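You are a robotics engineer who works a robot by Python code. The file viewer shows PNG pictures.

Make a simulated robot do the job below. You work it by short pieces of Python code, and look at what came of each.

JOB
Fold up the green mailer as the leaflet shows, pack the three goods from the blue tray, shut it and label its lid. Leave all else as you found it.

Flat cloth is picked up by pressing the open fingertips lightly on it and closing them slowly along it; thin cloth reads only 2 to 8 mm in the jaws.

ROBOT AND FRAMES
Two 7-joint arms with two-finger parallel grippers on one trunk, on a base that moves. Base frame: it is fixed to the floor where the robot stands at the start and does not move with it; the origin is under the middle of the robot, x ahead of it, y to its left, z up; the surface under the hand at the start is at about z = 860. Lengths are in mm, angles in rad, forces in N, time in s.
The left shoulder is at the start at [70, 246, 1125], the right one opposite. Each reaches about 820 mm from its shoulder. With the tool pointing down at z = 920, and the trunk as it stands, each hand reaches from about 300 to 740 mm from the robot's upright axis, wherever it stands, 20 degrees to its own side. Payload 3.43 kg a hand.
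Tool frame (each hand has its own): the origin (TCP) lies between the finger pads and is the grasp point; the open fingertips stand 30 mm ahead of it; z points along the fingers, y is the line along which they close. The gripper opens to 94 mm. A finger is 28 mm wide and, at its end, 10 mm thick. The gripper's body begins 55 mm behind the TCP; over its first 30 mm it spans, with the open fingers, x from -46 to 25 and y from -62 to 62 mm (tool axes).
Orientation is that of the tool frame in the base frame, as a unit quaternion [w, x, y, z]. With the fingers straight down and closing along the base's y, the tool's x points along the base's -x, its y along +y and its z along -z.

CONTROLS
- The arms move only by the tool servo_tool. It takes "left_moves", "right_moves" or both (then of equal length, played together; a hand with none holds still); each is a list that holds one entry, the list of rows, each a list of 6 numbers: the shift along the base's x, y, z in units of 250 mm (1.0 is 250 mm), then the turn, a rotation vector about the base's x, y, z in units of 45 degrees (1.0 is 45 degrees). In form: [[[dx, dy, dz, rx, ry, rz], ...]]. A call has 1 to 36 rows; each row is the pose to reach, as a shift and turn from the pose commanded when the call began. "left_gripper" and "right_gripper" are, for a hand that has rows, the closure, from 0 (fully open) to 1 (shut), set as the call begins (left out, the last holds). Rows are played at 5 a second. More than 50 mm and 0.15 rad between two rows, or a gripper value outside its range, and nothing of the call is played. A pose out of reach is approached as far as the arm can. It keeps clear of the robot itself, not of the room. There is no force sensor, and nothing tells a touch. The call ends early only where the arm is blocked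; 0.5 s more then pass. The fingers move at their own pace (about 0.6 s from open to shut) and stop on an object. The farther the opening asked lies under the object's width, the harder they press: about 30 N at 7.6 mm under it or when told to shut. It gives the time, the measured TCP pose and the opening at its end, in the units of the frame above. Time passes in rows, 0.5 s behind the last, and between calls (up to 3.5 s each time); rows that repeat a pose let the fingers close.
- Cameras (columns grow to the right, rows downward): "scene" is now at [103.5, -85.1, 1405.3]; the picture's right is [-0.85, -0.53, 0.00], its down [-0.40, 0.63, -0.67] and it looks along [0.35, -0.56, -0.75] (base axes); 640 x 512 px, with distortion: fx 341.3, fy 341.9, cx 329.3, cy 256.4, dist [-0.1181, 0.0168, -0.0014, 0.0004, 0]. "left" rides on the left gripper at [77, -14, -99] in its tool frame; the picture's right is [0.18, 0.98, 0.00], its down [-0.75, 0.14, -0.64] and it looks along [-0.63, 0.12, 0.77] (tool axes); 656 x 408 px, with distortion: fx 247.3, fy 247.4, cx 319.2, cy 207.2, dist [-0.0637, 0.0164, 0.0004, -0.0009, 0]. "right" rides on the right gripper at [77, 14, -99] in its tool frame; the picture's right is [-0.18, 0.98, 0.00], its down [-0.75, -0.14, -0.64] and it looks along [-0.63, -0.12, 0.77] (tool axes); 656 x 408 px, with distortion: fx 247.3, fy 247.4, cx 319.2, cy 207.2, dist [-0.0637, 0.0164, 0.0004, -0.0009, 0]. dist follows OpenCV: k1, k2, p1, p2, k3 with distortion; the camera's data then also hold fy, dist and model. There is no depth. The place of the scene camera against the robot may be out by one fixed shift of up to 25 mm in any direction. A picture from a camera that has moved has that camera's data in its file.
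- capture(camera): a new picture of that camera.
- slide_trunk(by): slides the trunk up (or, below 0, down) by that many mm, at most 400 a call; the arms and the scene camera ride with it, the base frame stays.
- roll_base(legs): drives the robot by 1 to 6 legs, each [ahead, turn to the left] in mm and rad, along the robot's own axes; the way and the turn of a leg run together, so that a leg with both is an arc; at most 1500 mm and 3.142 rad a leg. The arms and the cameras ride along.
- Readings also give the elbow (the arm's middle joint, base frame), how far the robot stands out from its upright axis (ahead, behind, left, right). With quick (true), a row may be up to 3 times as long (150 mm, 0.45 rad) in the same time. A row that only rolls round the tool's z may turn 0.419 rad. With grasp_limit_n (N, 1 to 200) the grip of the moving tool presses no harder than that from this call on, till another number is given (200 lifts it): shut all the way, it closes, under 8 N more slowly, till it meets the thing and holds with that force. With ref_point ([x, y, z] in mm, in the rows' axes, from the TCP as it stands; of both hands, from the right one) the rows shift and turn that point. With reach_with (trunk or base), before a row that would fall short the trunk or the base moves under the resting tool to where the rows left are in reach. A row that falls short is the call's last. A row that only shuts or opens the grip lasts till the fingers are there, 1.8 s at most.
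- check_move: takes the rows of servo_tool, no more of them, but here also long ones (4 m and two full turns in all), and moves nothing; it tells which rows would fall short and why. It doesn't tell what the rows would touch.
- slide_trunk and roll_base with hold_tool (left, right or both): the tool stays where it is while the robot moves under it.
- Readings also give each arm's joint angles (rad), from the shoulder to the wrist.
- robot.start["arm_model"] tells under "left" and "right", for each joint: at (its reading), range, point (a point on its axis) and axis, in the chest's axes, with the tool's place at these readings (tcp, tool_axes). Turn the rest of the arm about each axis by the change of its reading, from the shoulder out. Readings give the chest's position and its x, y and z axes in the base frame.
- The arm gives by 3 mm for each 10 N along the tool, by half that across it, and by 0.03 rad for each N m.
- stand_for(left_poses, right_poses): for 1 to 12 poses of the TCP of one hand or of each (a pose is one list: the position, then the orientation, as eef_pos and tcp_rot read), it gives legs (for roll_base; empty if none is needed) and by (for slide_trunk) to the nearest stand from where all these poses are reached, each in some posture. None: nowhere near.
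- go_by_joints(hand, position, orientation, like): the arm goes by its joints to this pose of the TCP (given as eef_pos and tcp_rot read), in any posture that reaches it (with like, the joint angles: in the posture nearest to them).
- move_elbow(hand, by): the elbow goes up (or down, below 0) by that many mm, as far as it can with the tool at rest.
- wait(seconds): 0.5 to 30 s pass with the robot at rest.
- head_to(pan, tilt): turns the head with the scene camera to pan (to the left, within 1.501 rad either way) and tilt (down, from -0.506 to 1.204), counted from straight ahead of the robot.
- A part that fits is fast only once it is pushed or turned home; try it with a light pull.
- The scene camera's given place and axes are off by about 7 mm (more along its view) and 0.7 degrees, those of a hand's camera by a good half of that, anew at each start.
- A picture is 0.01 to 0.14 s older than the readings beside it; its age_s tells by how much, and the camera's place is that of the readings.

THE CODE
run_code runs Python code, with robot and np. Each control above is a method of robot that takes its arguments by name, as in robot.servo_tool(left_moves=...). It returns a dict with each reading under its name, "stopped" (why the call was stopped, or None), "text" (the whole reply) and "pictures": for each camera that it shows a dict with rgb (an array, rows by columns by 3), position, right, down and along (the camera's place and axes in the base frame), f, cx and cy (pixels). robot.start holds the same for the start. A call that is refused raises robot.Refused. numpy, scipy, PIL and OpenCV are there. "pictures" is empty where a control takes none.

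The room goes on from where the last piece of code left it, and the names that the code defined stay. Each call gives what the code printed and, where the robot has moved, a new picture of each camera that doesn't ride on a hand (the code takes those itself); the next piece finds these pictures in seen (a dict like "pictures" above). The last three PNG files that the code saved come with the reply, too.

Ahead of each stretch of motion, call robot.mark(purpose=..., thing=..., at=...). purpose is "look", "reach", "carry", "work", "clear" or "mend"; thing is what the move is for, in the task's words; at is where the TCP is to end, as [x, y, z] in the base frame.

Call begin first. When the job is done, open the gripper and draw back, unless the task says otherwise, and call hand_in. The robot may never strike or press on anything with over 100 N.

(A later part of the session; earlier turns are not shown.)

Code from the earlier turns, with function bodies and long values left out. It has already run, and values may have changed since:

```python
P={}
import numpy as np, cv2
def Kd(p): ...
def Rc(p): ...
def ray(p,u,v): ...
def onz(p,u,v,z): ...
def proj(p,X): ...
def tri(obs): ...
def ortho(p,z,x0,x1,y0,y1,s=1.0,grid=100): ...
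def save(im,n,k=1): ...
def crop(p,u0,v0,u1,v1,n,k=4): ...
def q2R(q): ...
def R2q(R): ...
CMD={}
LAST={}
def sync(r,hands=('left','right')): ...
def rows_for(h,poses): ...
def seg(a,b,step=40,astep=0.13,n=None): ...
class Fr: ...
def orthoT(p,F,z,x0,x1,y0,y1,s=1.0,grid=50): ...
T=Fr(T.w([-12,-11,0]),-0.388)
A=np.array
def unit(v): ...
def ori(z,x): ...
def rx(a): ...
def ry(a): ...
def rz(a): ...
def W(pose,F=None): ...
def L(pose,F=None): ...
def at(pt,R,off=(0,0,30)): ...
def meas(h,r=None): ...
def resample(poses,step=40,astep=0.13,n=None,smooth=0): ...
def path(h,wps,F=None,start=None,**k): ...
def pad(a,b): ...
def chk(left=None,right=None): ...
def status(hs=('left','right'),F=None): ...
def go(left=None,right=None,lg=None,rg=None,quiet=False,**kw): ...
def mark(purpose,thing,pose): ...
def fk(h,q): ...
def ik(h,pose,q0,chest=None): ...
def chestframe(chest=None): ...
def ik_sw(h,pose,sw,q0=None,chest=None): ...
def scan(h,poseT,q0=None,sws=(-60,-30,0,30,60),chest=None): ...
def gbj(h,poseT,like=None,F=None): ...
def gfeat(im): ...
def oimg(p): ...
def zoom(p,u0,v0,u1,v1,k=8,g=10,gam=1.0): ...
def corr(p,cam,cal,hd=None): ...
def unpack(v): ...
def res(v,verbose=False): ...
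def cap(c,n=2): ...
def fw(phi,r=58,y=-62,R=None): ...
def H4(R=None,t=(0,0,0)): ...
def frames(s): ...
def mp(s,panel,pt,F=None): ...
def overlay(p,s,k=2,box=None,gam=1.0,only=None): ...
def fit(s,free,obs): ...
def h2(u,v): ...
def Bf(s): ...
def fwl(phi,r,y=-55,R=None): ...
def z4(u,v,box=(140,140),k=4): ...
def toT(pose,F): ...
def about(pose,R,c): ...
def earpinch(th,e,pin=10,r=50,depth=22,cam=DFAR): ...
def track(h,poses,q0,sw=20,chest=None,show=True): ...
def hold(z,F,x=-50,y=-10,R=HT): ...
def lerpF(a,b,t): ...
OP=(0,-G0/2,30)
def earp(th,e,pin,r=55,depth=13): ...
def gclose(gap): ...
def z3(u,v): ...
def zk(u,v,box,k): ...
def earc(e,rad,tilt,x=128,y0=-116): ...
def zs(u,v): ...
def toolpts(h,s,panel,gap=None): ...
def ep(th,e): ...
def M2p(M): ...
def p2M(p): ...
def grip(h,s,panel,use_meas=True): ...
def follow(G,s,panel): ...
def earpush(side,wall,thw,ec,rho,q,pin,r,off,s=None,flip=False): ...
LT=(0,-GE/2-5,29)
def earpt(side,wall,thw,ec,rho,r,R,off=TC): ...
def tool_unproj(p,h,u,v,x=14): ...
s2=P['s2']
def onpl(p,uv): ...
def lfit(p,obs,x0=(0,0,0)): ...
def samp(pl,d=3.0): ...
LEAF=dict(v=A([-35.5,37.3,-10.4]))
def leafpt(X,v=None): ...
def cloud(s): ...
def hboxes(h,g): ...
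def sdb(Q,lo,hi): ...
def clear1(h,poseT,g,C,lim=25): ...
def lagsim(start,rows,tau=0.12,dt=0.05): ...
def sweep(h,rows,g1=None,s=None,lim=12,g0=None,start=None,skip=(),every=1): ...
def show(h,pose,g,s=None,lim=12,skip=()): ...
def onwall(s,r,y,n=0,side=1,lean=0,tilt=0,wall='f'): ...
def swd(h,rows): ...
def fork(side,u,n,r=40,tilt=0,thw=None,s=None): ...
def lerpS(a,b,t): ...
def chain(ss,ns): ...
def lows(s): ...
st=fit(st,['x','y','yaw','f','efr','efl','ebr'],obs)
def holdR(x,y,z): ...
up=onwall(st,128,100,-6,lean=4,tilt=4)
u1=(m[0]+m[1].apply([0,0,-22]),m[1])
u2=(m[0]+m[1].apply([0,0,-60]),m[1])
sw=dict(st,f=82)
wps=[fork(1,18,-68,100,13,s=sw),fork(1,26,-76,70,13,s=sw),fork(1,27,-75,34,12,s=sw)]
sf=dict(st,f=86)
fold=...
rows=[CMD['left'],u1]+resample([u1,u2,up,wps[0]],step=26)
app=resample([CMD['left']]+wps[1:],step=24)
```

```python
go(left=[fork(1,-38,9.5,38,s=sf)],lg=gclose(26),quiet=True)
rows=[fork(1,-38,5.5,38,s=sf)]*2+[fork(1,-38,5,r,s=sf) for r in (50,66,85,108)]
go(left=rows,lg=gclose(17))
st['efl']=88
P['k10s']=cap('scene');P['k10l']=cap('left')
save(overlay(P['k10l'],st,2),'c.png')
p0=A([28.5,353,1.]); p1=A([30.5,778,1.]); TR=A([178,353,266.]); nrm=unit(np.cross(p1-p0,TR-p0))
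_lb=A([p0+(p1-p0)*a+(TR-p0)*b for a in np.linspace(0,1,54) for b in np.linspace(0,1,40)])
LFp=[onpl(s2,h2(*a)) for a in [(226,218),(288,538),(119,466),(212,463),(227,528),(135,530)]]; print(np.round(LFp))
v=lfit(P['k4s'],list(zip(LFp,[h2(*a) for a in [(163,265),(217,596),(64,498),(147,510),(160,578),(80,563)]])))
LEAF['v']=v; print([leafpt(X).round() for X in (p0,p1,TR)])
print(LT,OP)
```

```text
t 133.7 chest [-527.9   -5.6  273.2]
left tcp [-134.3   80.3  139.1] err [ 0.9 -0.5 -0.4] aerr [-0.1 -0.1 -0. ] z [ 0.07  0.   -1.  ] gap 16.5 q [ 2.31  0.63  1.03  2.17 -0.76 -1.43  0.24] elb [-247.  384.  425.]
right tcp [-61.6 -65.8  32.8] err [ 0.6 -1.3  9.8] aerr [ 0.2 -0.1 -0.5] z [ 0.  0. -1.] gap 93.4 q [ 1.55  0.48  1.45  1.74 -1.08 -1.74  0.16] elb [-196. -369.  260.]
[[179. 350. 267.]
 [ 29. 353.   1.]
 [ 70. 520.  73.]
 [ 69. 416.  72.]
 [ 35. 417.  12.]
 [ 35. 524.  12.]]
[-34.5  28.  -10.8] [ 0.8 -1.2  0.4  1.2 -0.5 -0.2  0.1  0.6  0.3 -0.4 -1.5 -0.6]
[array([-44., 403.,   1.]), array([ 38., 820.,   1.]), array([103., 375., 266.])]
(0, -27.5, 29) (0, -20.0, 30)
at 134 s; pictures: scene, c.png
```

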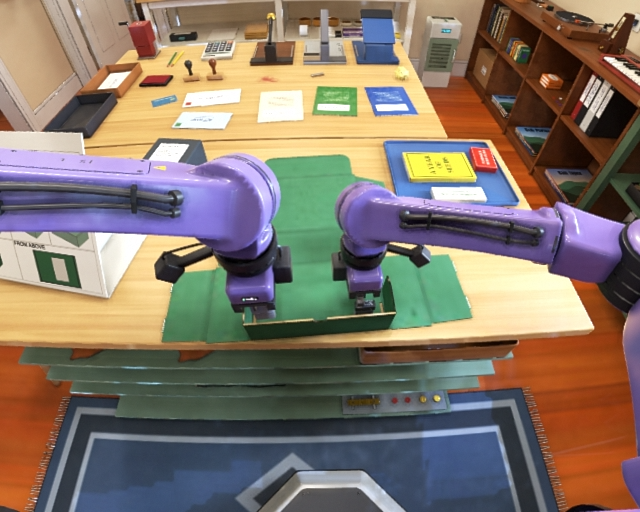

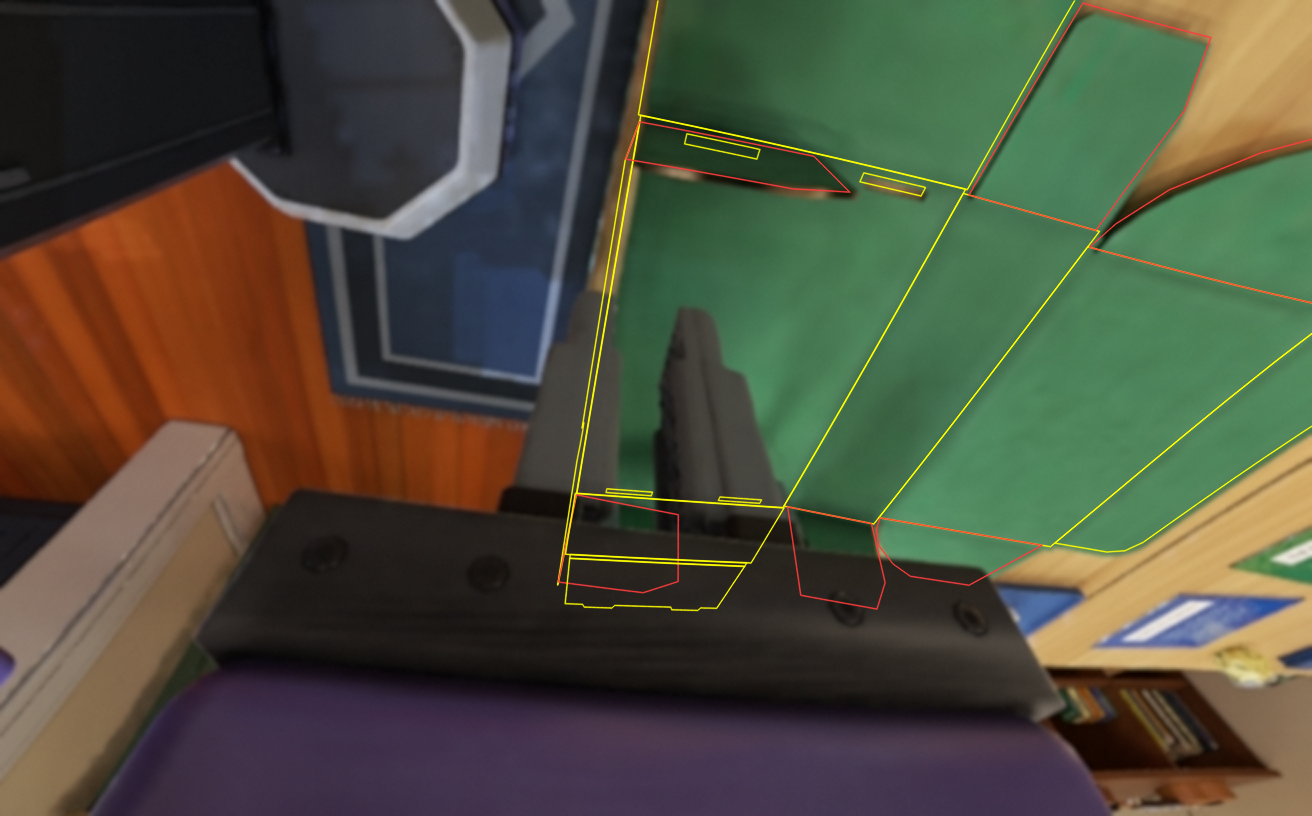

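```python
r_=P['k9r'];l_=P['k10l'];s_=P['k10s']
obs=[(l_,'base',(42,113.7),h2(894,188)),(l_,'f',(-74,117),h2(632,163)),(l_,'efl',(-57,74),h2(857,195)),(l_,'ebl',(3,74),h2(1085,11)),(l_,'ebl',(57,74),h2(1211,44)),(l_,'b',(74,117),h2(1095,237)),
 (r_,'base',(42,-113.7),h2(366,240)),(r_,'base',(-79,-119),h2(848,121))]
t=fit(st,['x','y','yaw','f','efl','ebl','b'],obs)
def leafpose(v,h=95,ins=10,ang=62,back=0):
    Rv=rz(v[2]); up=unit(TR-p0); yb=unit(p1-p0); a=np.radians(ang)
    z=np.sin(a)*yb-np.cos(a)*up; x=np.cos(a)*yb+np.sin(a)*up
    pt=p0+up*h/up[2]+yb*ins-z*back+nrm*2
    return W((leafpt(pt,v),Rv*ori(z,x)))
print(nrm)
for ang in (62,75):
  g1=leafpose(v,ang=ang); g0=leafpose(v,ang=ang,back=62); g2=leafpose((0,0,0),ang=ang); g3=leafpose((0,0,0),ang=ang,back=62)
  rows=resample([CMD['left'],g0,g1,g2,g3],step=40,astep=0.14)
  print(swd('left',rows)); sweep('left',resample([CMD['left'],g0,g1],step=40,astep=0.14),50,lim=25); chk(left=rows)
```

```text
{'x': -46.7, 'y': 5.8, 'yaw': 2.4, 'f': 82.8, 'efl': 88.0, 'ebl': 2.4, 'b': 8.6} res [ 0.7 -0.3  0.6 -1.1 -1.  -0.4  0.7 -0.7 -0.5  0.8  1.2 -0.9 -0.7 -0.6
  0.5 -1.2]
[ 0.87095312 -0.0040986  -0.49134902]
[368, 385, 402, 418, 433, 446, 459, 472, 484, 490, 488, 524, 573, 597, 608]
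left 11 rows: cam/leaf 13.7[14.0], f-/leaf 23.0[14.0], f+/leaf 24.7[10.7]
every row is in reach
[366, 381, 395, 408, 420, 431, 440, 449, 458, 467, 474, 474, 508, 558, 584, 593]
left 13 rows: f-/leaf 23.0[16.0]
every row is in reach
at 134 s; pictures: scene
```

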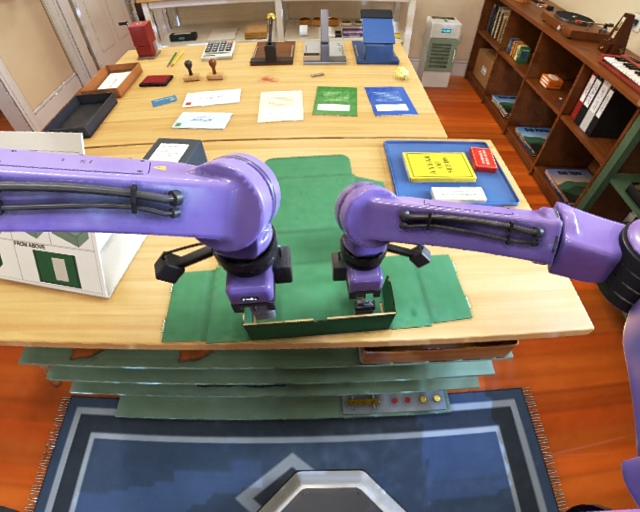

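```python
st=dict(t); B=Bf(st)
ang=66
g1=leafpose(v,ang=ang); g0=leafpose(v,ang=ang,back=60)
rows=resample([CMD['left'],g0],step=40,astep=0.145)+resample([g0,g1],step=22)
sweep('left',rows,44,lim=25)
mark('mend','leaflet',g1)
go(left=rows,lg=gclose(44))
P['m1l']=cap('left'); save(P['m1l']['rgb'],'a.png',2)
uv=proj(P['m1l'],T.w(A([leafpt(p0+(TR-p0)*a) for a in np.linspace(0,0.8,9)]))); print((uv*2).round())
```

```text
left 13 rows: f-/leaf 20.0[16.0], cam/leaf 21.9[16.0], f+/leaf 23.0[11.8]
t 137.0 chest [-527.5   -6.5  272.9]
left tcp [ 12.4 402.3  95.5] err [-0.3 -0.5  0.5] aerr [ 0.  -0.1  0.2] z [-0.02  0.93 -0.35] gap 44.6 q [ 2.06  0.54  0.52  1.6  -1.07 -2.24 -0.4 ] elb [-204.  363.  361.]
right tcp [-61.7 -65.7  32.8] err [ 0.5 -1.3  9.8] aerr [ 0.2 -0.1 -0.5] z [ 0.  0. -1.] gap 93.2 q [ 1.55  0.48  1.45  1.74 -1.07 -1.74  0.16] elb [-193. -370.  260.]
[[ 590.  539.]
 [ 597.  523.]
 [ 607.  501.]
 [ 620.  470.]
 [ 640.  424.]
 [ 673.  346.]
 [ 740.  192.]
 [ 936. -267.]
 [  nan   nan]]
at 137 s; pictures: scene, a.png
```

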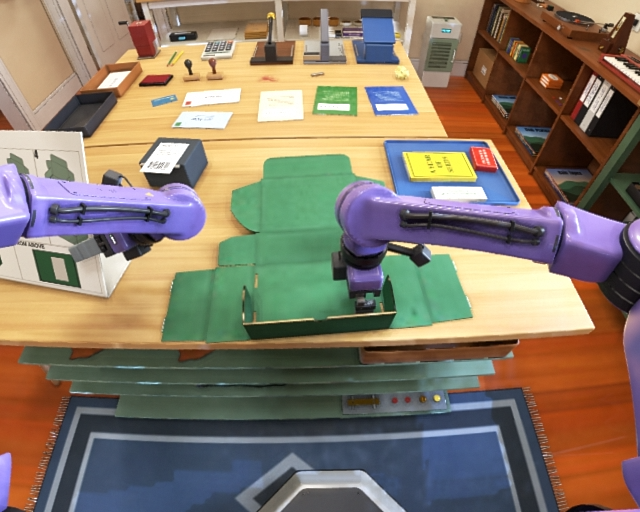

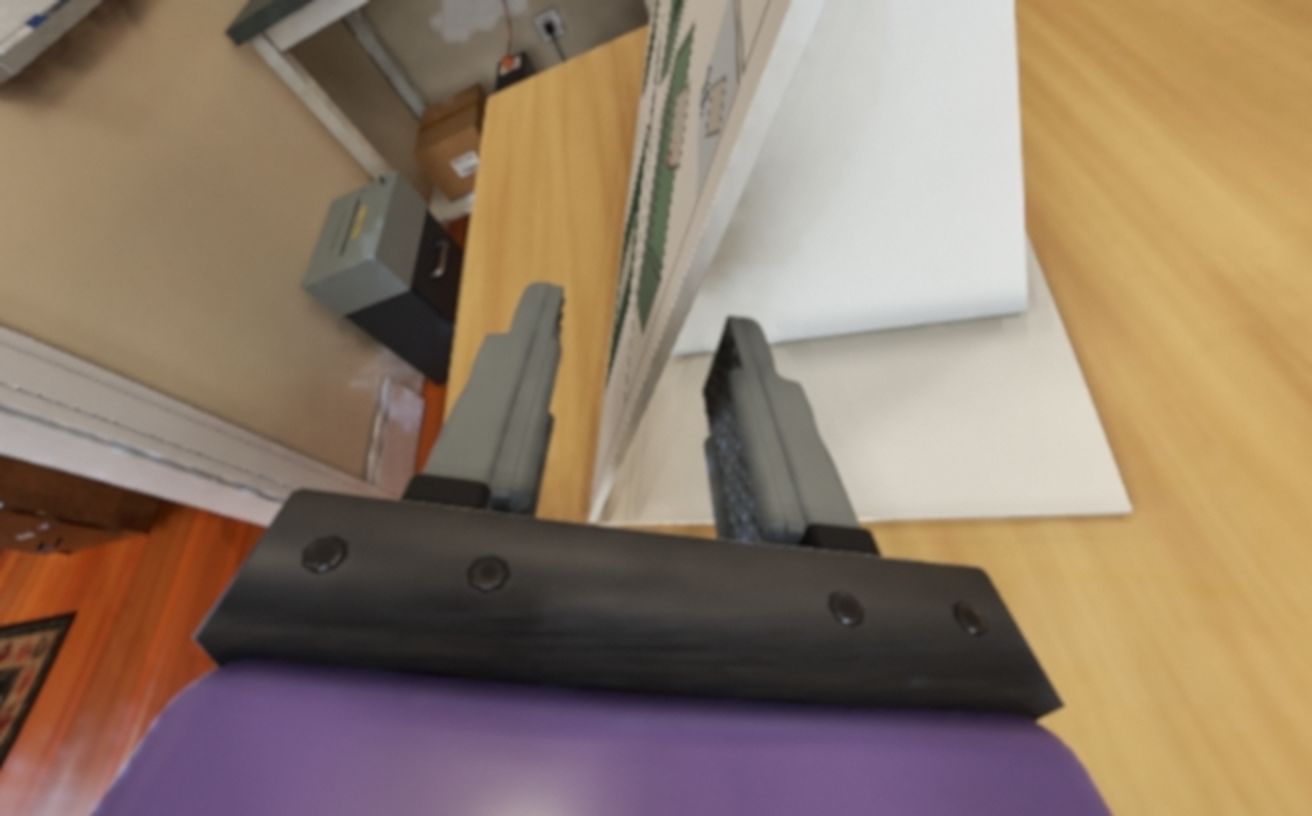

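```python
def leafpose(v,h=95,ins=15,ang=66,back=0,dn=-3):
    Rv=rz(v[2]); up=unit(TR-p0); yb=unit(p1-p0); a=np.radians(ang)
    z=np.sin(a)*yb-np.cos(a)*up; x=np.cos(a)*yb+np.sin(a)*up
    pt=p0+up*h/up[2]+yb*ins-z*back+nrm*dn
    return W((leafpt(pt,v),Rv*ori(z,x)))
g1=leafpose(v)
go(left=[g1,g1],lg=1.0,quiet=True); print(LAST['left_finger_gap'])
vend=A([3,2,0.])
rows=[leafpose(v+(vend-v)*a) for a in (0.08,0.22,0.4,0.6,0.78,0.92,1.0)]
rows=[(p[0]+[0,0,0.5],p[1]) for p in rows]
go(left=rows)
P['m2s']=cap('scene'); P['m2l']=cap('left'); save(P['m2s']['rgb'],'a.png',2); save(P['m2l']['rgb'],'b.png',1)
```

```text
7.1
t 139.8 chest [-527.2   -6.6  272.7]
left tcp [ 82.5 370.6  97.8] err [-0.1  0.6 -0.2] aerr [-0.5  0.1  0.2] z [-0.2   0.91 -0.36] gap 7.1 q [ 1.81  0.26  0.59  0.97 -0.82 -2.33 -0.53] elb [-161.  289.  311.]
right tcp [-61.7 -65.7  32.8] err [ 0.5 -1.3  9.8] aerr [ 0.1 -0.1 -0.4] z [ 0.  0. -1.] gap 93.2 q [ 1.55  0.48  1.45  1.75 -1.07 -1.74  0.16] elb [-193. -370.  260.]
at 140 s; pictures: scene, a.png, b.png
```

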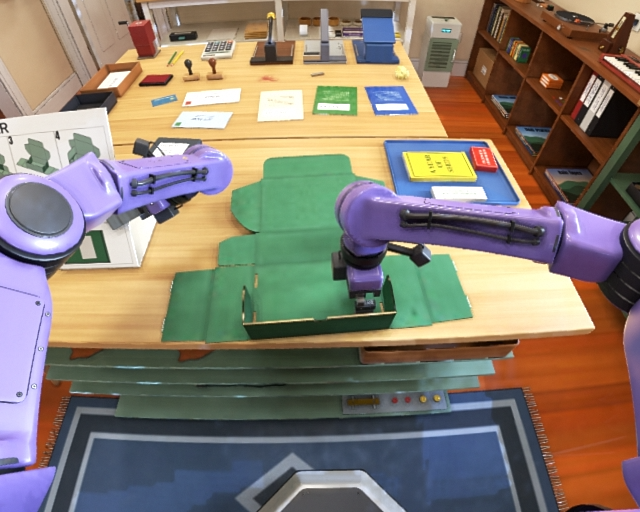

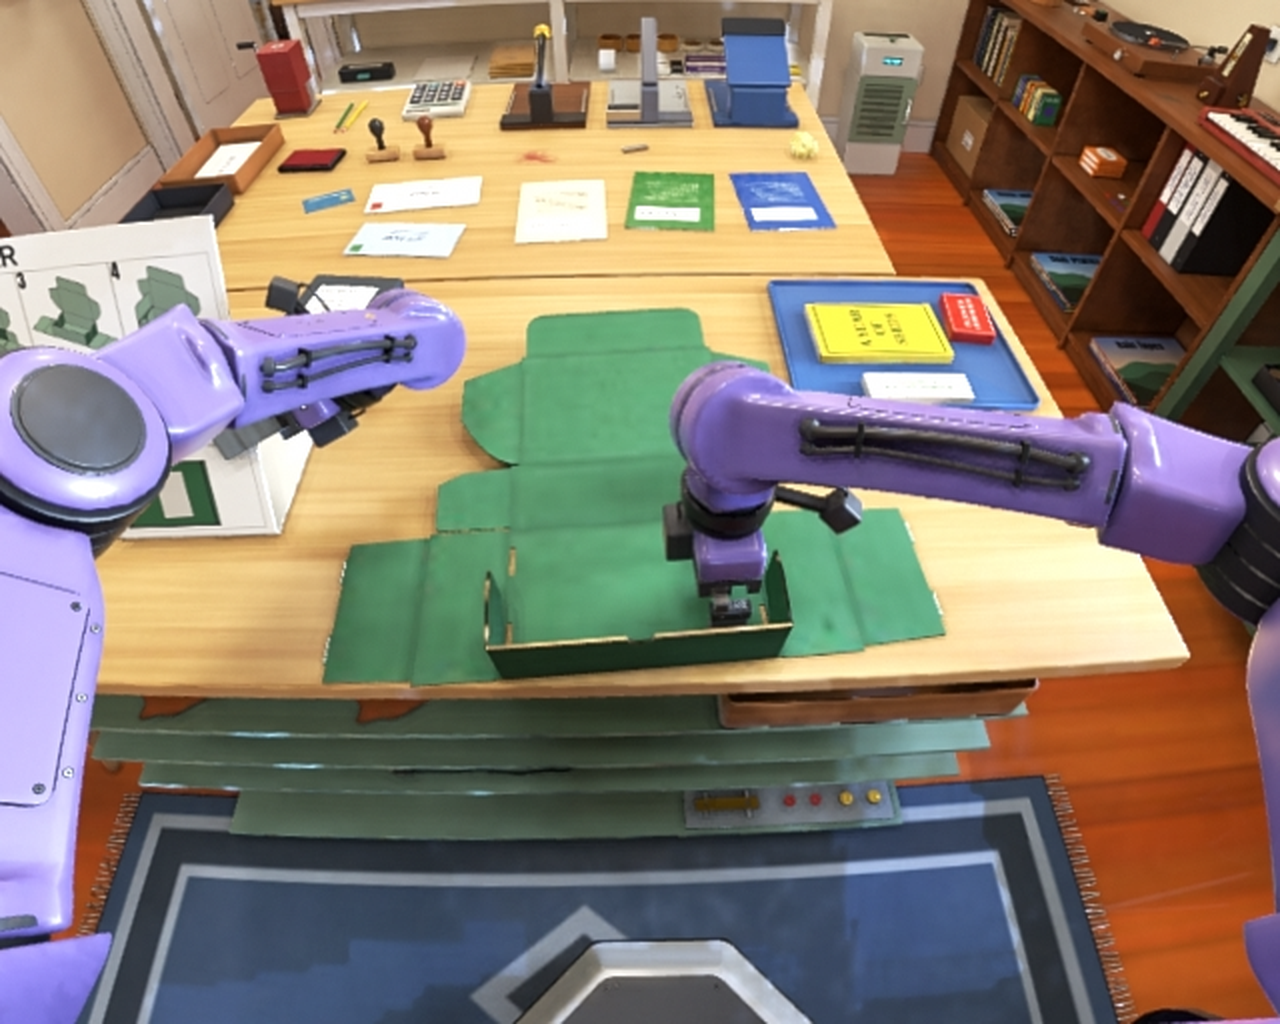

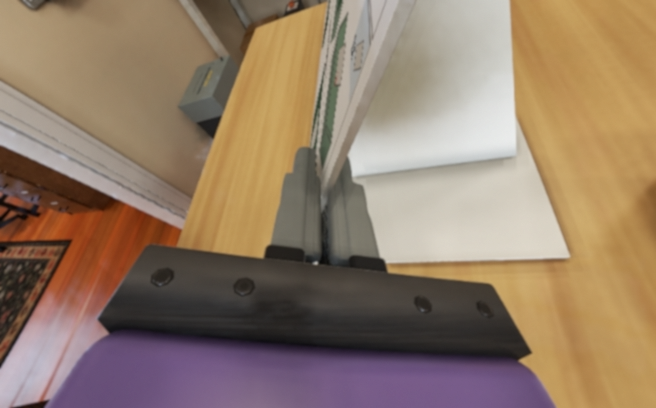

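```python
v2=lfit(P['m2s'],[(LFp[0],h2(212,215)),(LFp[1],h2(279,534)),(LFp[3],h2(204,460)),(LFp[4],h2(221,524))]); LEAF['v']=v2
def bear(u,n,r,q=42,pin=-6,thw=None,side=1,gap=45):
    "lower pad's tip at (u,n) round the back ear's crease"
    thw=st['b'] if thw is None else thw
    R=rz(-side*pin*-1)*ori([0,-side*np.cos(np.radians(q)),-np.sin(np.radians(q))],[-1,0,0]) if False else rz(-side*pin)*ori([0,-side*np.cos(np.radians(q)),-np.sin(np.radians(q))],[-1,0,0])
    return W(M2p(frames(dict(st,b=thw))['b']@p2M(at([r,side*(117+u),n],R,(0,side*gap/2,29)))))
b0=bear(92,14,59,thw=0,pin=0); b1=bear(78,7.2,59,thw=0,pin=0); b2=bear(70,7.6,59,thw=0,pin=0)
print(L(b0)[0].round(),L(b0)[1].apply([0,0,1]).round(2))
for p in (b0,b1,b2): show('left',p,45,lim=30)
g3=leafpose(vend,back=58)
mid=W(((L(g3)[0]+L(b0)[0])/2+[-35,-10,55],ori([0.15,0.1,-1],[-0.7,0.7,0])))
hi=bear(100,50,50,thw=0,pin=0,q=55)
app=[CMD['left']]+resample([CMD['left'],g3],step=25)+resample([g3,mid,hi,b0],step=40,astep=0.145)+[b1]
sweep('left',app,45,lim=25); chk(left=app); print(swd('left',app))
```

```text
[-4.7 11.6  1.9] [ 0.6 -1.4  1.1 -0.1 -0.8  0.1 -1.1  0.9]
[ 82. 227.  53.] [ 0.03 -0.74 -0.67]
wrist/leaf -14.8, body/leaf -4.6, f+/table 8.1, f+/ebl 18.2
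wrist/leaf -17.5, f+/table 1.3, f+/ebl 4.9, body/leaf 6.4, f-/ebl 28.3
wrist/leaf -14.9, f+/ebl -0.8, f+/table 1.7, body/leaf 14.4, f-/ebl 29.0
left 26 rows: wrist/leaf -17.4[29.0], body/leaf 0.5[25.5], f+/leaf 0.9[0.2], f+/table 1.5[29.0], f+/ebl 5.0[29.0], f-/leaf 5.3[0.2]
every row is in reach
[585, 589, 594, 599, 598, 596, 591, 585, 577, 567, 555, 542, 527, 510, 492, 488, 499, 508, 516, 522, 527, 530, 532, 539, 554, 552]
at 140 s; pictures: scene
```

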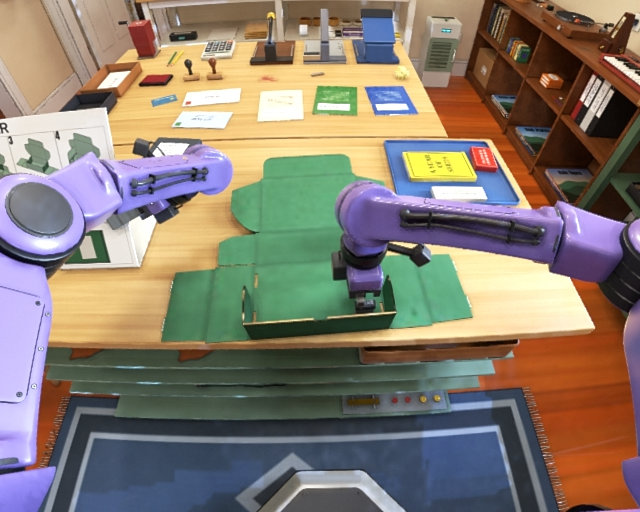

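```python
def bear(u,n,r,q=50,pin=15,thw=None,side=1,gap=45):
    "lower pad's tip at (u,n) round the back ear's crease; pin>0 swings the wrist toward the robot"
    thw=st['b'] if thw is None else thw
    R=rz(side*pin)*ori([0,-side*np.cos(np.radians(q)),-np.sin(np.radians(q))],[-1,0,0])
    return W(M2p(frames(dict(st,b=thw))['b']@p2M(at([r,side*(117+u),n],R,(0,side*gap/2,29)))))
b0=bear(92,14,65,thw=0,pin=17); b1=bear(81,6.0,66,thw=0,pin=17); b2=bear(72,6.4,66,thw=0,pin=17)
print(L(b0)[0].round(),L(b0)[1].apply([0,0,1]).round(2))
for p in (b0,b1,b2): show('left',p,45,lim=30)
mid=W((A([50,265,115.]),ori([0.1,0.1,-1],[-0.7,0.7,0])))
hi=bear(98,42,58,thw=0,pin=17,q=58)
app=[CMD['left']]+resample([CMD['left'],g3],step=25)+resample([g3,mid,hi,b0],step=40,astep=0.145)+[b1]
sweep('left',app,45,lim=25); chk(left=app); print(swd('left',app))
```

```text
[ 88. 222.  53.] [ 0.21 -0.61 -0.77]
f+/table 9.1, body/leaf 13.9, f+/ebl 14.3, wrist/leaf 14.8
f+/table 1.1, f+/ebl 5.4, wrist/leaf 13.0, body/leaf 17.4, f-/ebl 22.7, f-/dl 29.8
f+/ebl -1.3, f+/table 1.5, wrist/leaf 19.2, f-/ebl 23.4, body/leaf 24.3, f-/dl 26.0
left 27 rows: f+/leaf 0.9[0.2], f+/table 1.3[30.0], f-/leaf 5.3[0.2], f+/ebl 5.4[30.0], wrist/leaf 13.0[30.0], body/leaf 17.5[30.0], f-/ebl 22.9[30.0]
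every row is in reach
[585, 589, 594, 599, 599, 597, 593, 587, 580, 570, 559, 546, 531, 515, 498, 490, 498, 504, 509, 513, 515, 516, 515, 513, 510, 516, 517]
at 140 s; pictures: scene
```

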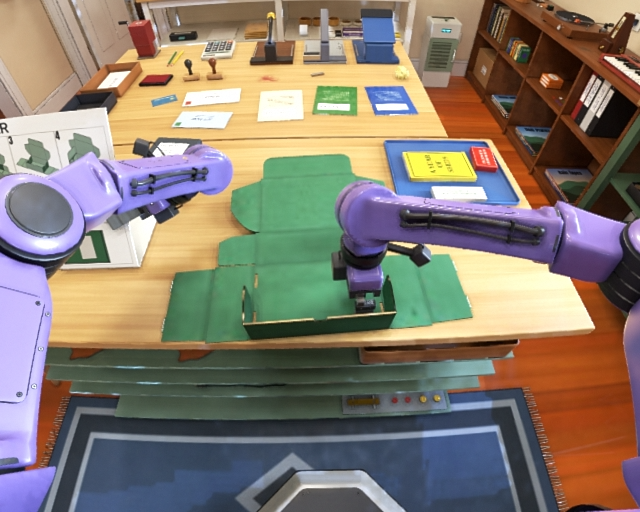

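```python
mark('reach','left back ear of the mailer',b1)
go(left=app,lg=gclose(45))
P['n1l']=cap('left'); P['n1s']=cap('scene'); save(overlay(P['n1l'],st,2),'a.png'); save(overlay(P['n1l'],st,6,box=(260,90,440,240)),'b.png')
show('left',meas('left'),45,lim=30)
```

```text
t 146.7 chest [-527.6   -7.   274.1]
left tcp [ 89.9 212.4  46.2] err [0.6 1.2 1. ] aerr [-0.1 -0.4 -0. ] z [ 0.22 -0.61 -0.76] gap 45.3 q [ 1.88  0.87  0.87  1.42 -0.33 -0.88  0.58] elb [-237.  437.  313.]
right tcp [-61.7 -65.7  32.8] err [ 0.5 -1.3  9.8] aerr [ 0.1 -0.1 -0.4] z [ 0.  0. -1.] gap 93.2 q [ 1.54  0.48  1.46  1.74 -1.08 -1.74  0.16] elb [-194. -371.  257.]
f+/table 2.0, f+/ebl 5.8, wrist/leaf 12.3, body/leaf 16.7, f-/ebl 23.8
at 147 s; pictures: scene, a.png, b.png
```

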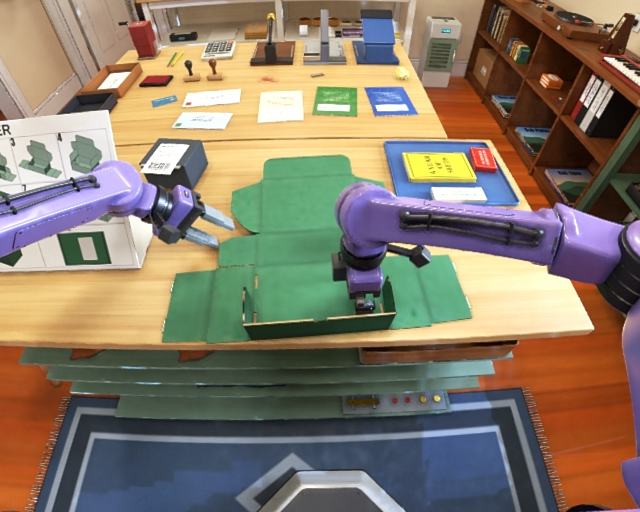

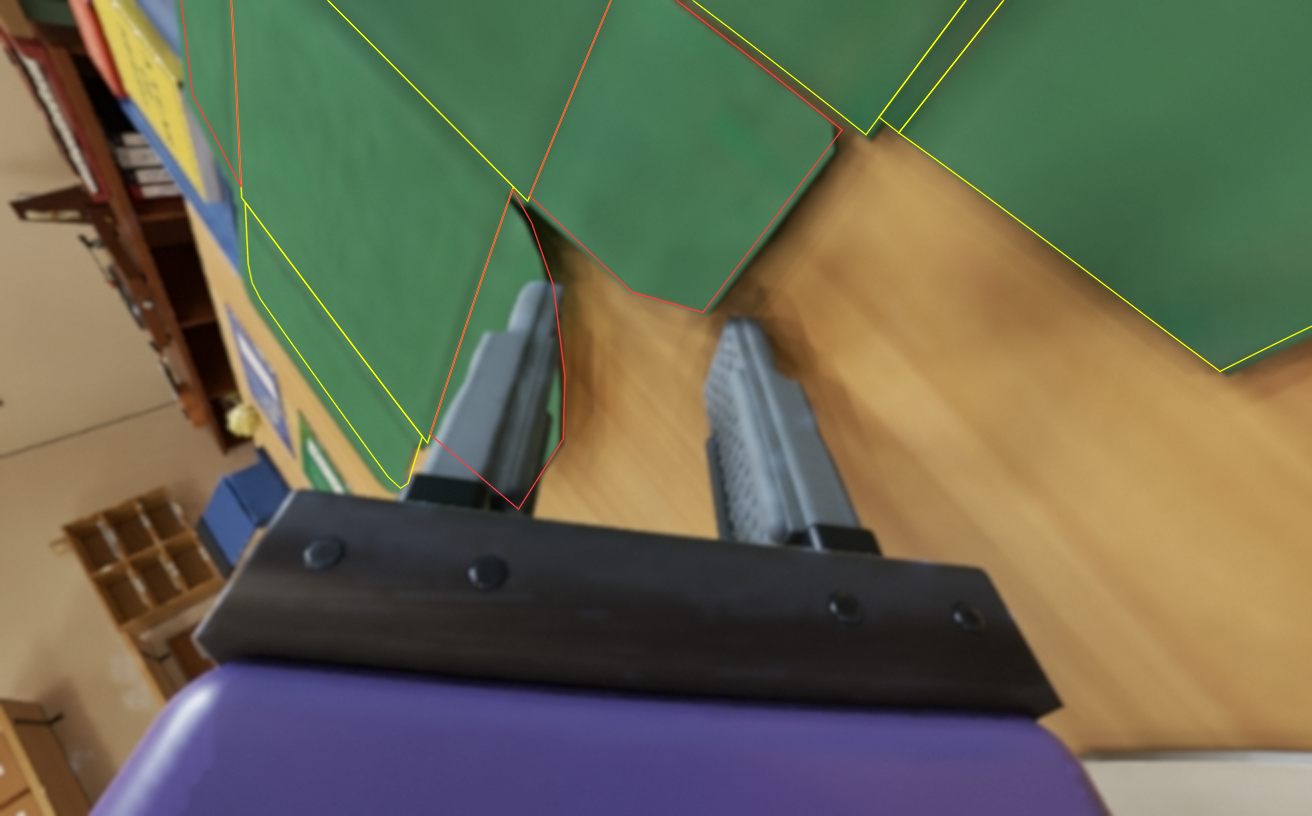

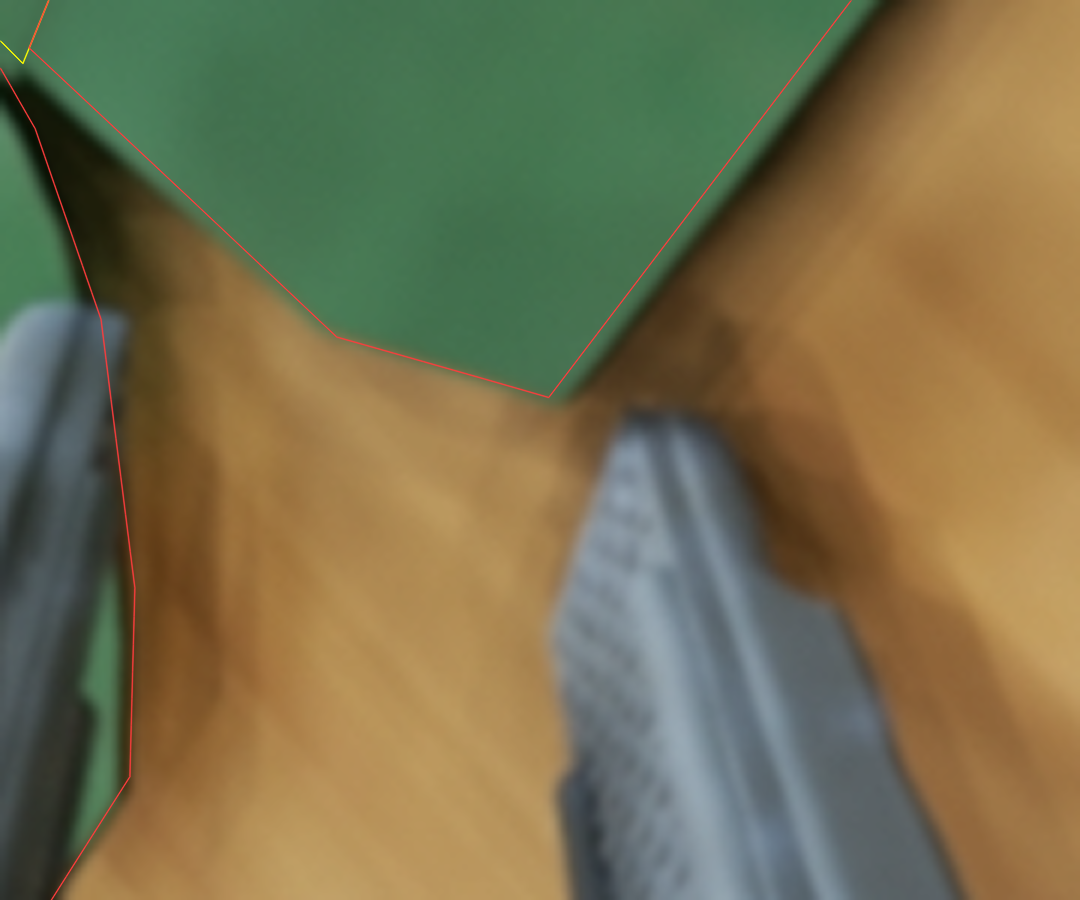

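```python
wp=[bear(72,5.6,60,thw=0,pin=17),bear(70,12,55,pin=15),bear(62,28,50,pin=12),bear(44,42,46,pin=8),bear(23,50,43,pin=4),bear(0,53,42,pin=0),bear(-22,50,42,pin=0),bear(-42,41,42,pin=0),bear(-54,30,42,pin=0),bear(-58,22,42,pin=0)]
rows=[wp[0],wp[0]]+resample(wp,step=15)
sweep('left',rows,45,lim=20,skip=('ebl',)); chk(left=rows)
mark('work','left back ear of the mailer',rows[-1])
go(left=rows)
st['ebl']=163
P['n2l']=cap('left'); P['n2s']=cap('scene'); save(overlay(P['n2l'],st,2),'a.png'); save(overlay(P['n2s'],st,3,box=(120,80,520,400)),'b.png')
```

```text
left 14 rows: f+/table 0.8[2.0], wrist/leaf 13.3[0.2], f+/b 15.8[17.0], body/leaf 17.7[0.2]
every row is in reach
t 150.1 chest [-527.5   -5.5  272.4]
left tcp [61.4 69.6 67.4] err [-1.1 -1.4  0.6] aerr [ 0.  -0.2  0.2] z [ 0.15 -0.64 -0.76] gap 45.3 q [ 1.9   0.65  0.94  1.54 -0.45 -0.74  0.54] elb [-205.  389.  330.]
right tcp [-61.7 -65.7  32.8] err [ 0.5 -1.3  9.8] aerr [ 0.1 -0.1 -0.4] z [ 0.  0. -1.] gap 93.2 q [ 1.54  0.48  1.46  1.74 -1.07 -1.75  0.16] elb [-193. -369.  258.]
at 150 s; pictures: scene, a.png, b.png
```

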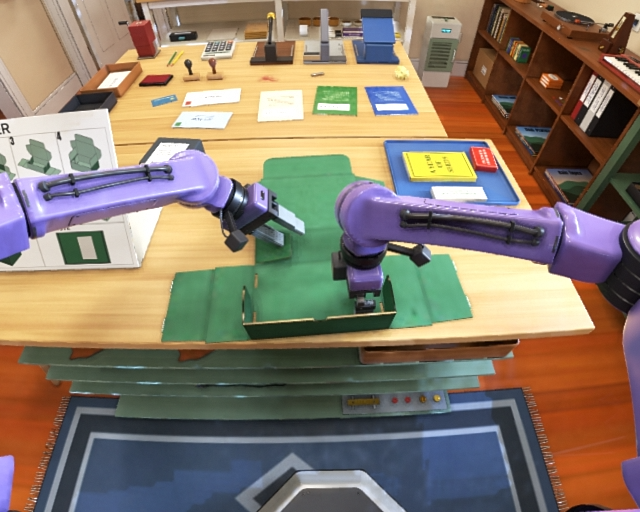

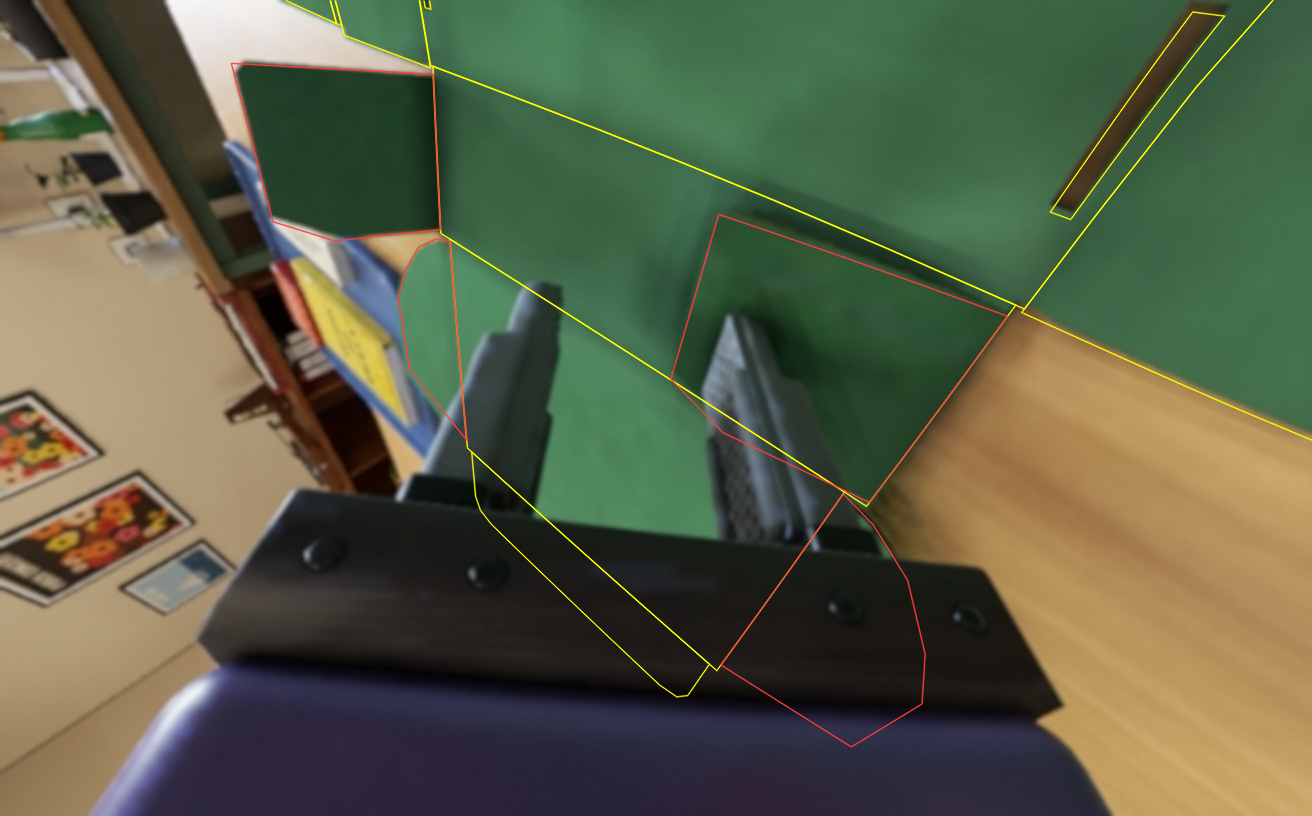

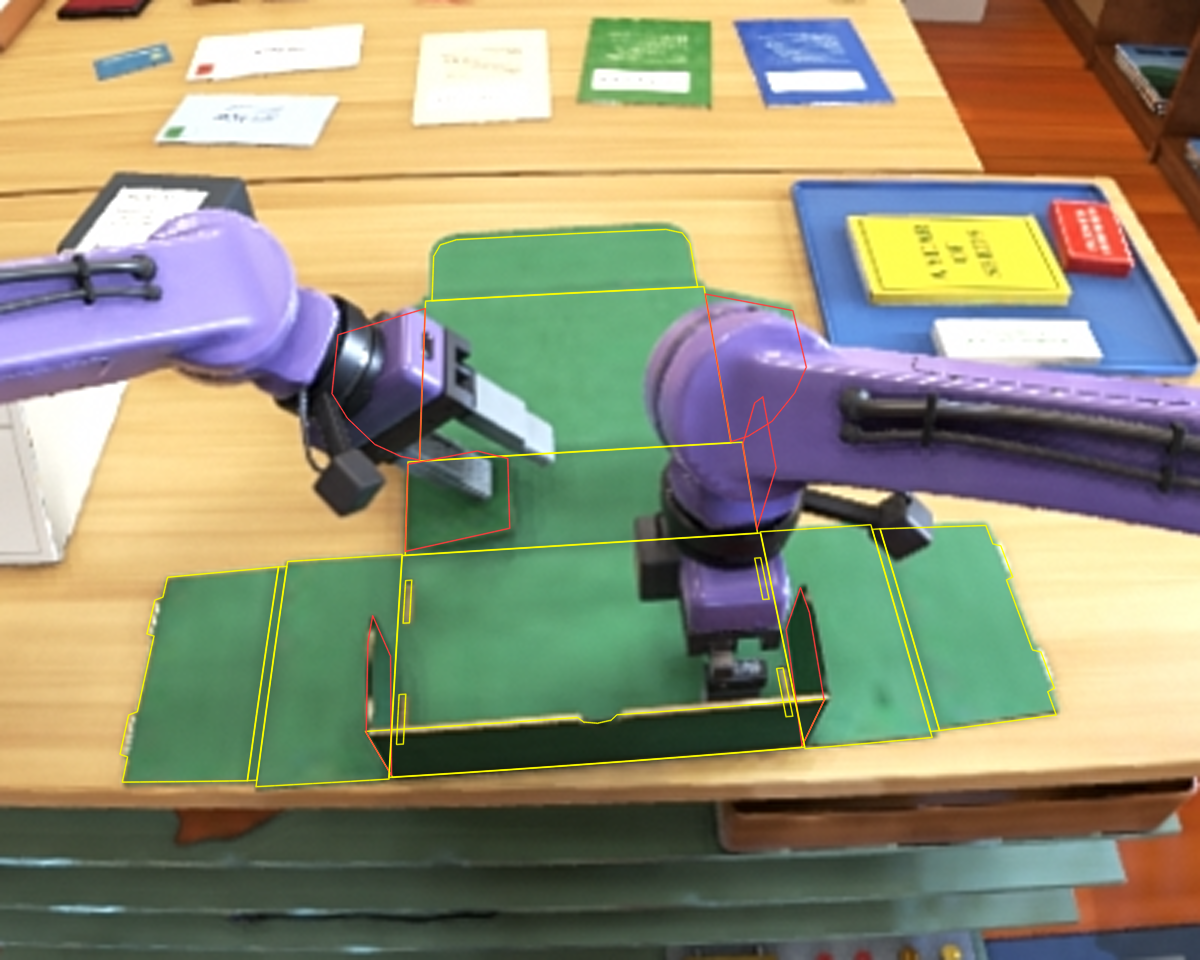

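```python
im=P['n2l']['rgb'][70:270,320:540].astype(float); im=np.clip((im-25)*2.6,0,255).astype(np.uint8)
q=dict(P['n2l']); full=P['n2l']['rgb'].copy(); full[70:270,320:540]=im; q['rgb']=full
save(zoom(q,320,70,540,270,k=5,g=20),'a.png')
for e in (160,165,170,175): print(e,proj(q,T.w(A([mp(dict(st,ebl=e),'ebl',p) for p in [(3,74),(57,74)]]))).round(1).tolist())
show('left',meas('left'),45,lim=30)
```

```text
160 [[357.1, 108.5], [333.1, 192.1]]
165 [[360.2, 105.6], [336.3, 187.3]]
170 [[364.0, 103.3], [340.1, 183.0]]
175 [[368.5, 101.5], [344.4, 179.3]]
f+/ebl 1.2, f+/b 16.4, f+/table 21.7, f+/lid 25.0
at 150 s; pictures: a.png
```

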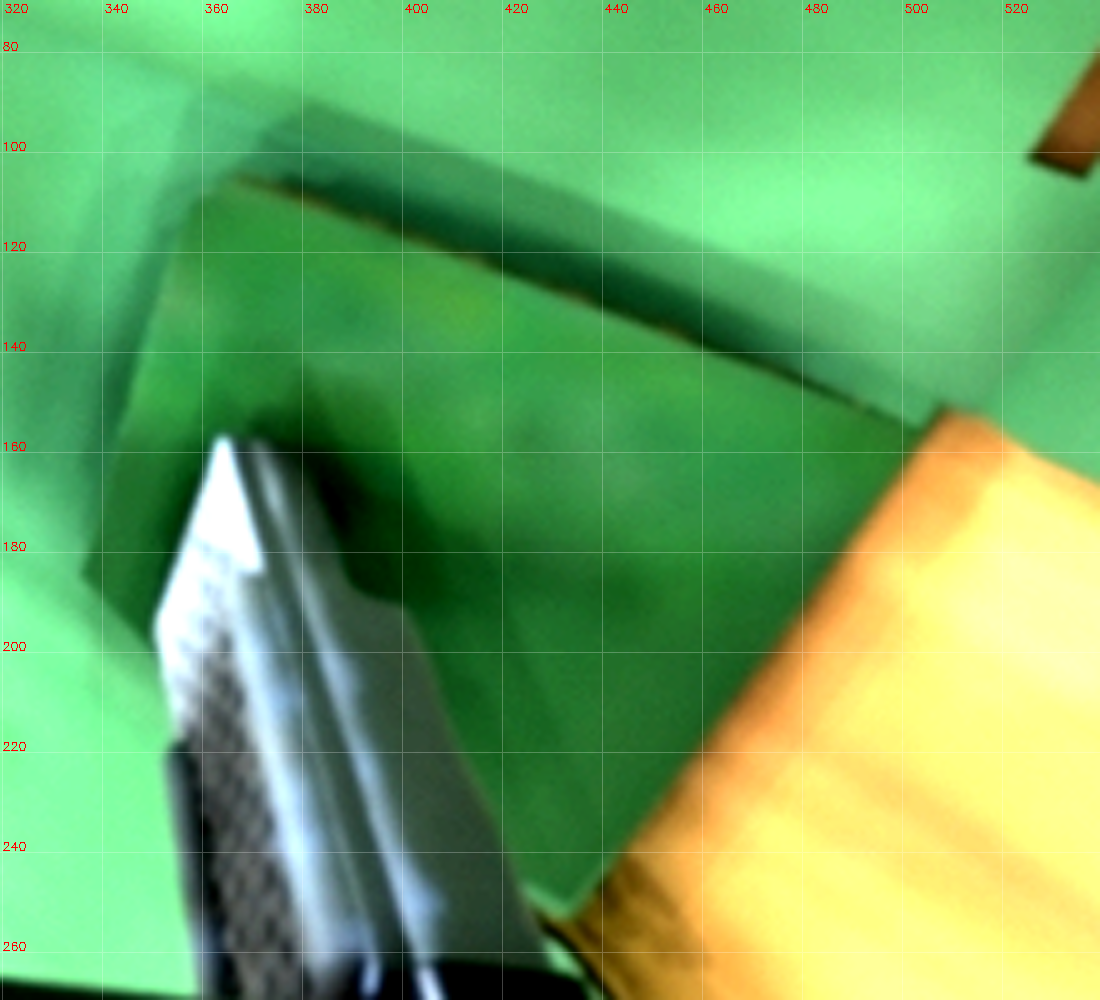

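```python
def sp(side,y,z,p,gap,x=0,fing='lo',F=None):
    "pad tip of the lower (outer) or upper (inner) finger at y outside the side crease, height z; p = lean of the wrist outward"
    a=np.radians(p); R=ori([0,-side*np.sin(a),-np.cos(a)],[-1,0,0])
    sg=side*(1 if fing=='lo' else -1)
    return W(at([x,side*(119+y),z],R,(0,sg*gap/2,30)),F or B)
st['ebl']=87
ret=[bear(-58.5,20.5,42,pin=0),bear(-57,34,42,pin=0),bear(-55,56,42,pin=0),bear(-52,78,42,pin=0),bear(-45,100,40,pin=0)]
e0=sp(1,162,14,5.5,40)
trav=resample([ret[-1],sp(1,40,116,28,40,x=60),sp(1,140,70,10,40,x=8),e0],step=38,astep=0.14)
sweep('left',trav,40,start=ret[-1],g0=40,lim=25); sweep('left',ret,40,lim=20,skip=('ebl',)); chk(left=ret+trav)
print(swd('left',ret+trav))
```

```text
left 7 rows: f+/table 13.7[10.0], f+/il 14.6[10.0], f-/il 17.0[10.0], f-/table 18.5[10.0]
left 5 rows: f+/b 15.4[0.2]
every row is in reach
[496, 493, 487, 483, 477, 469, 462, 449, 431, 414, 404, 400]
at 150 s; pictures: scene
```

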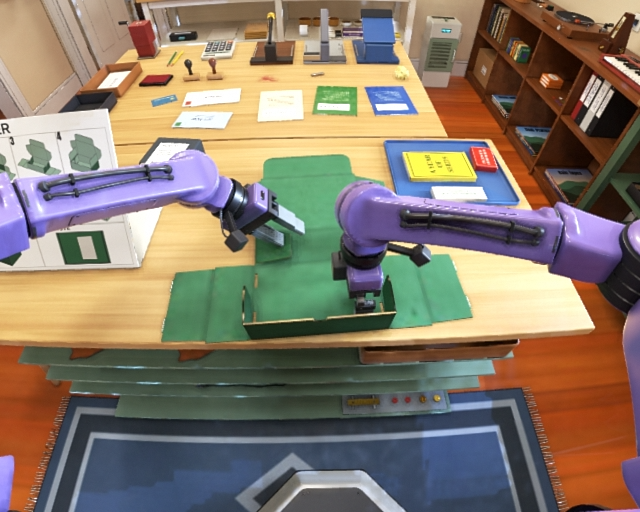

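```python
G=45
e0=sp(1,161,7,5.5,G)
trav=resample([ret[-1],sp(1,40,116,28,G,x=60),sp(1,140,70,10,G,x=8),sp(1,162,24,5.5,G)],step=38,astep=0.14)+[e0]
mark('reach','left side wall of the mailer',e0)
go(left=ret+trav)
P['o1l']=cap('left'); P['o1s']=cap('scene'); save(overlay(P['o1l'],st,2),'a.png'); save(overlay(P['o1s'],st,3,box=(120,80,520,400)),'b.png'); save(overlay(P['o1l'],st,6,box=(260,60,440,210)),'c.png')
```

```text
t 153.2 chest [-527.4   -5.6  272.7]
left tcp [-56.7 264.4  38.3] err [ 1.1 -1.7 -0.7] aerr [-0.1 -0.4  0.2] z [ 0.01 -0.1  -1.  ] gap 45.3 q [ 2.39  0.91  0.44  1.96 -0.86 -1.12  1.02] elb [-293.  455.  384.]
right tcp [-61.8 -65.7  32.8] err [ 0.4 -1.2  9.8] aerr [ 0.1 -0.1 -0.4] z [ 0.  0. -1.] gap 93.2 q [ 1.54  0.48  1.46  1.74 -1.07 -1.75  0.16] elb [-193. -369.  258.]
at 153 s; pictures: scene, a.png, b.png, c.png
```

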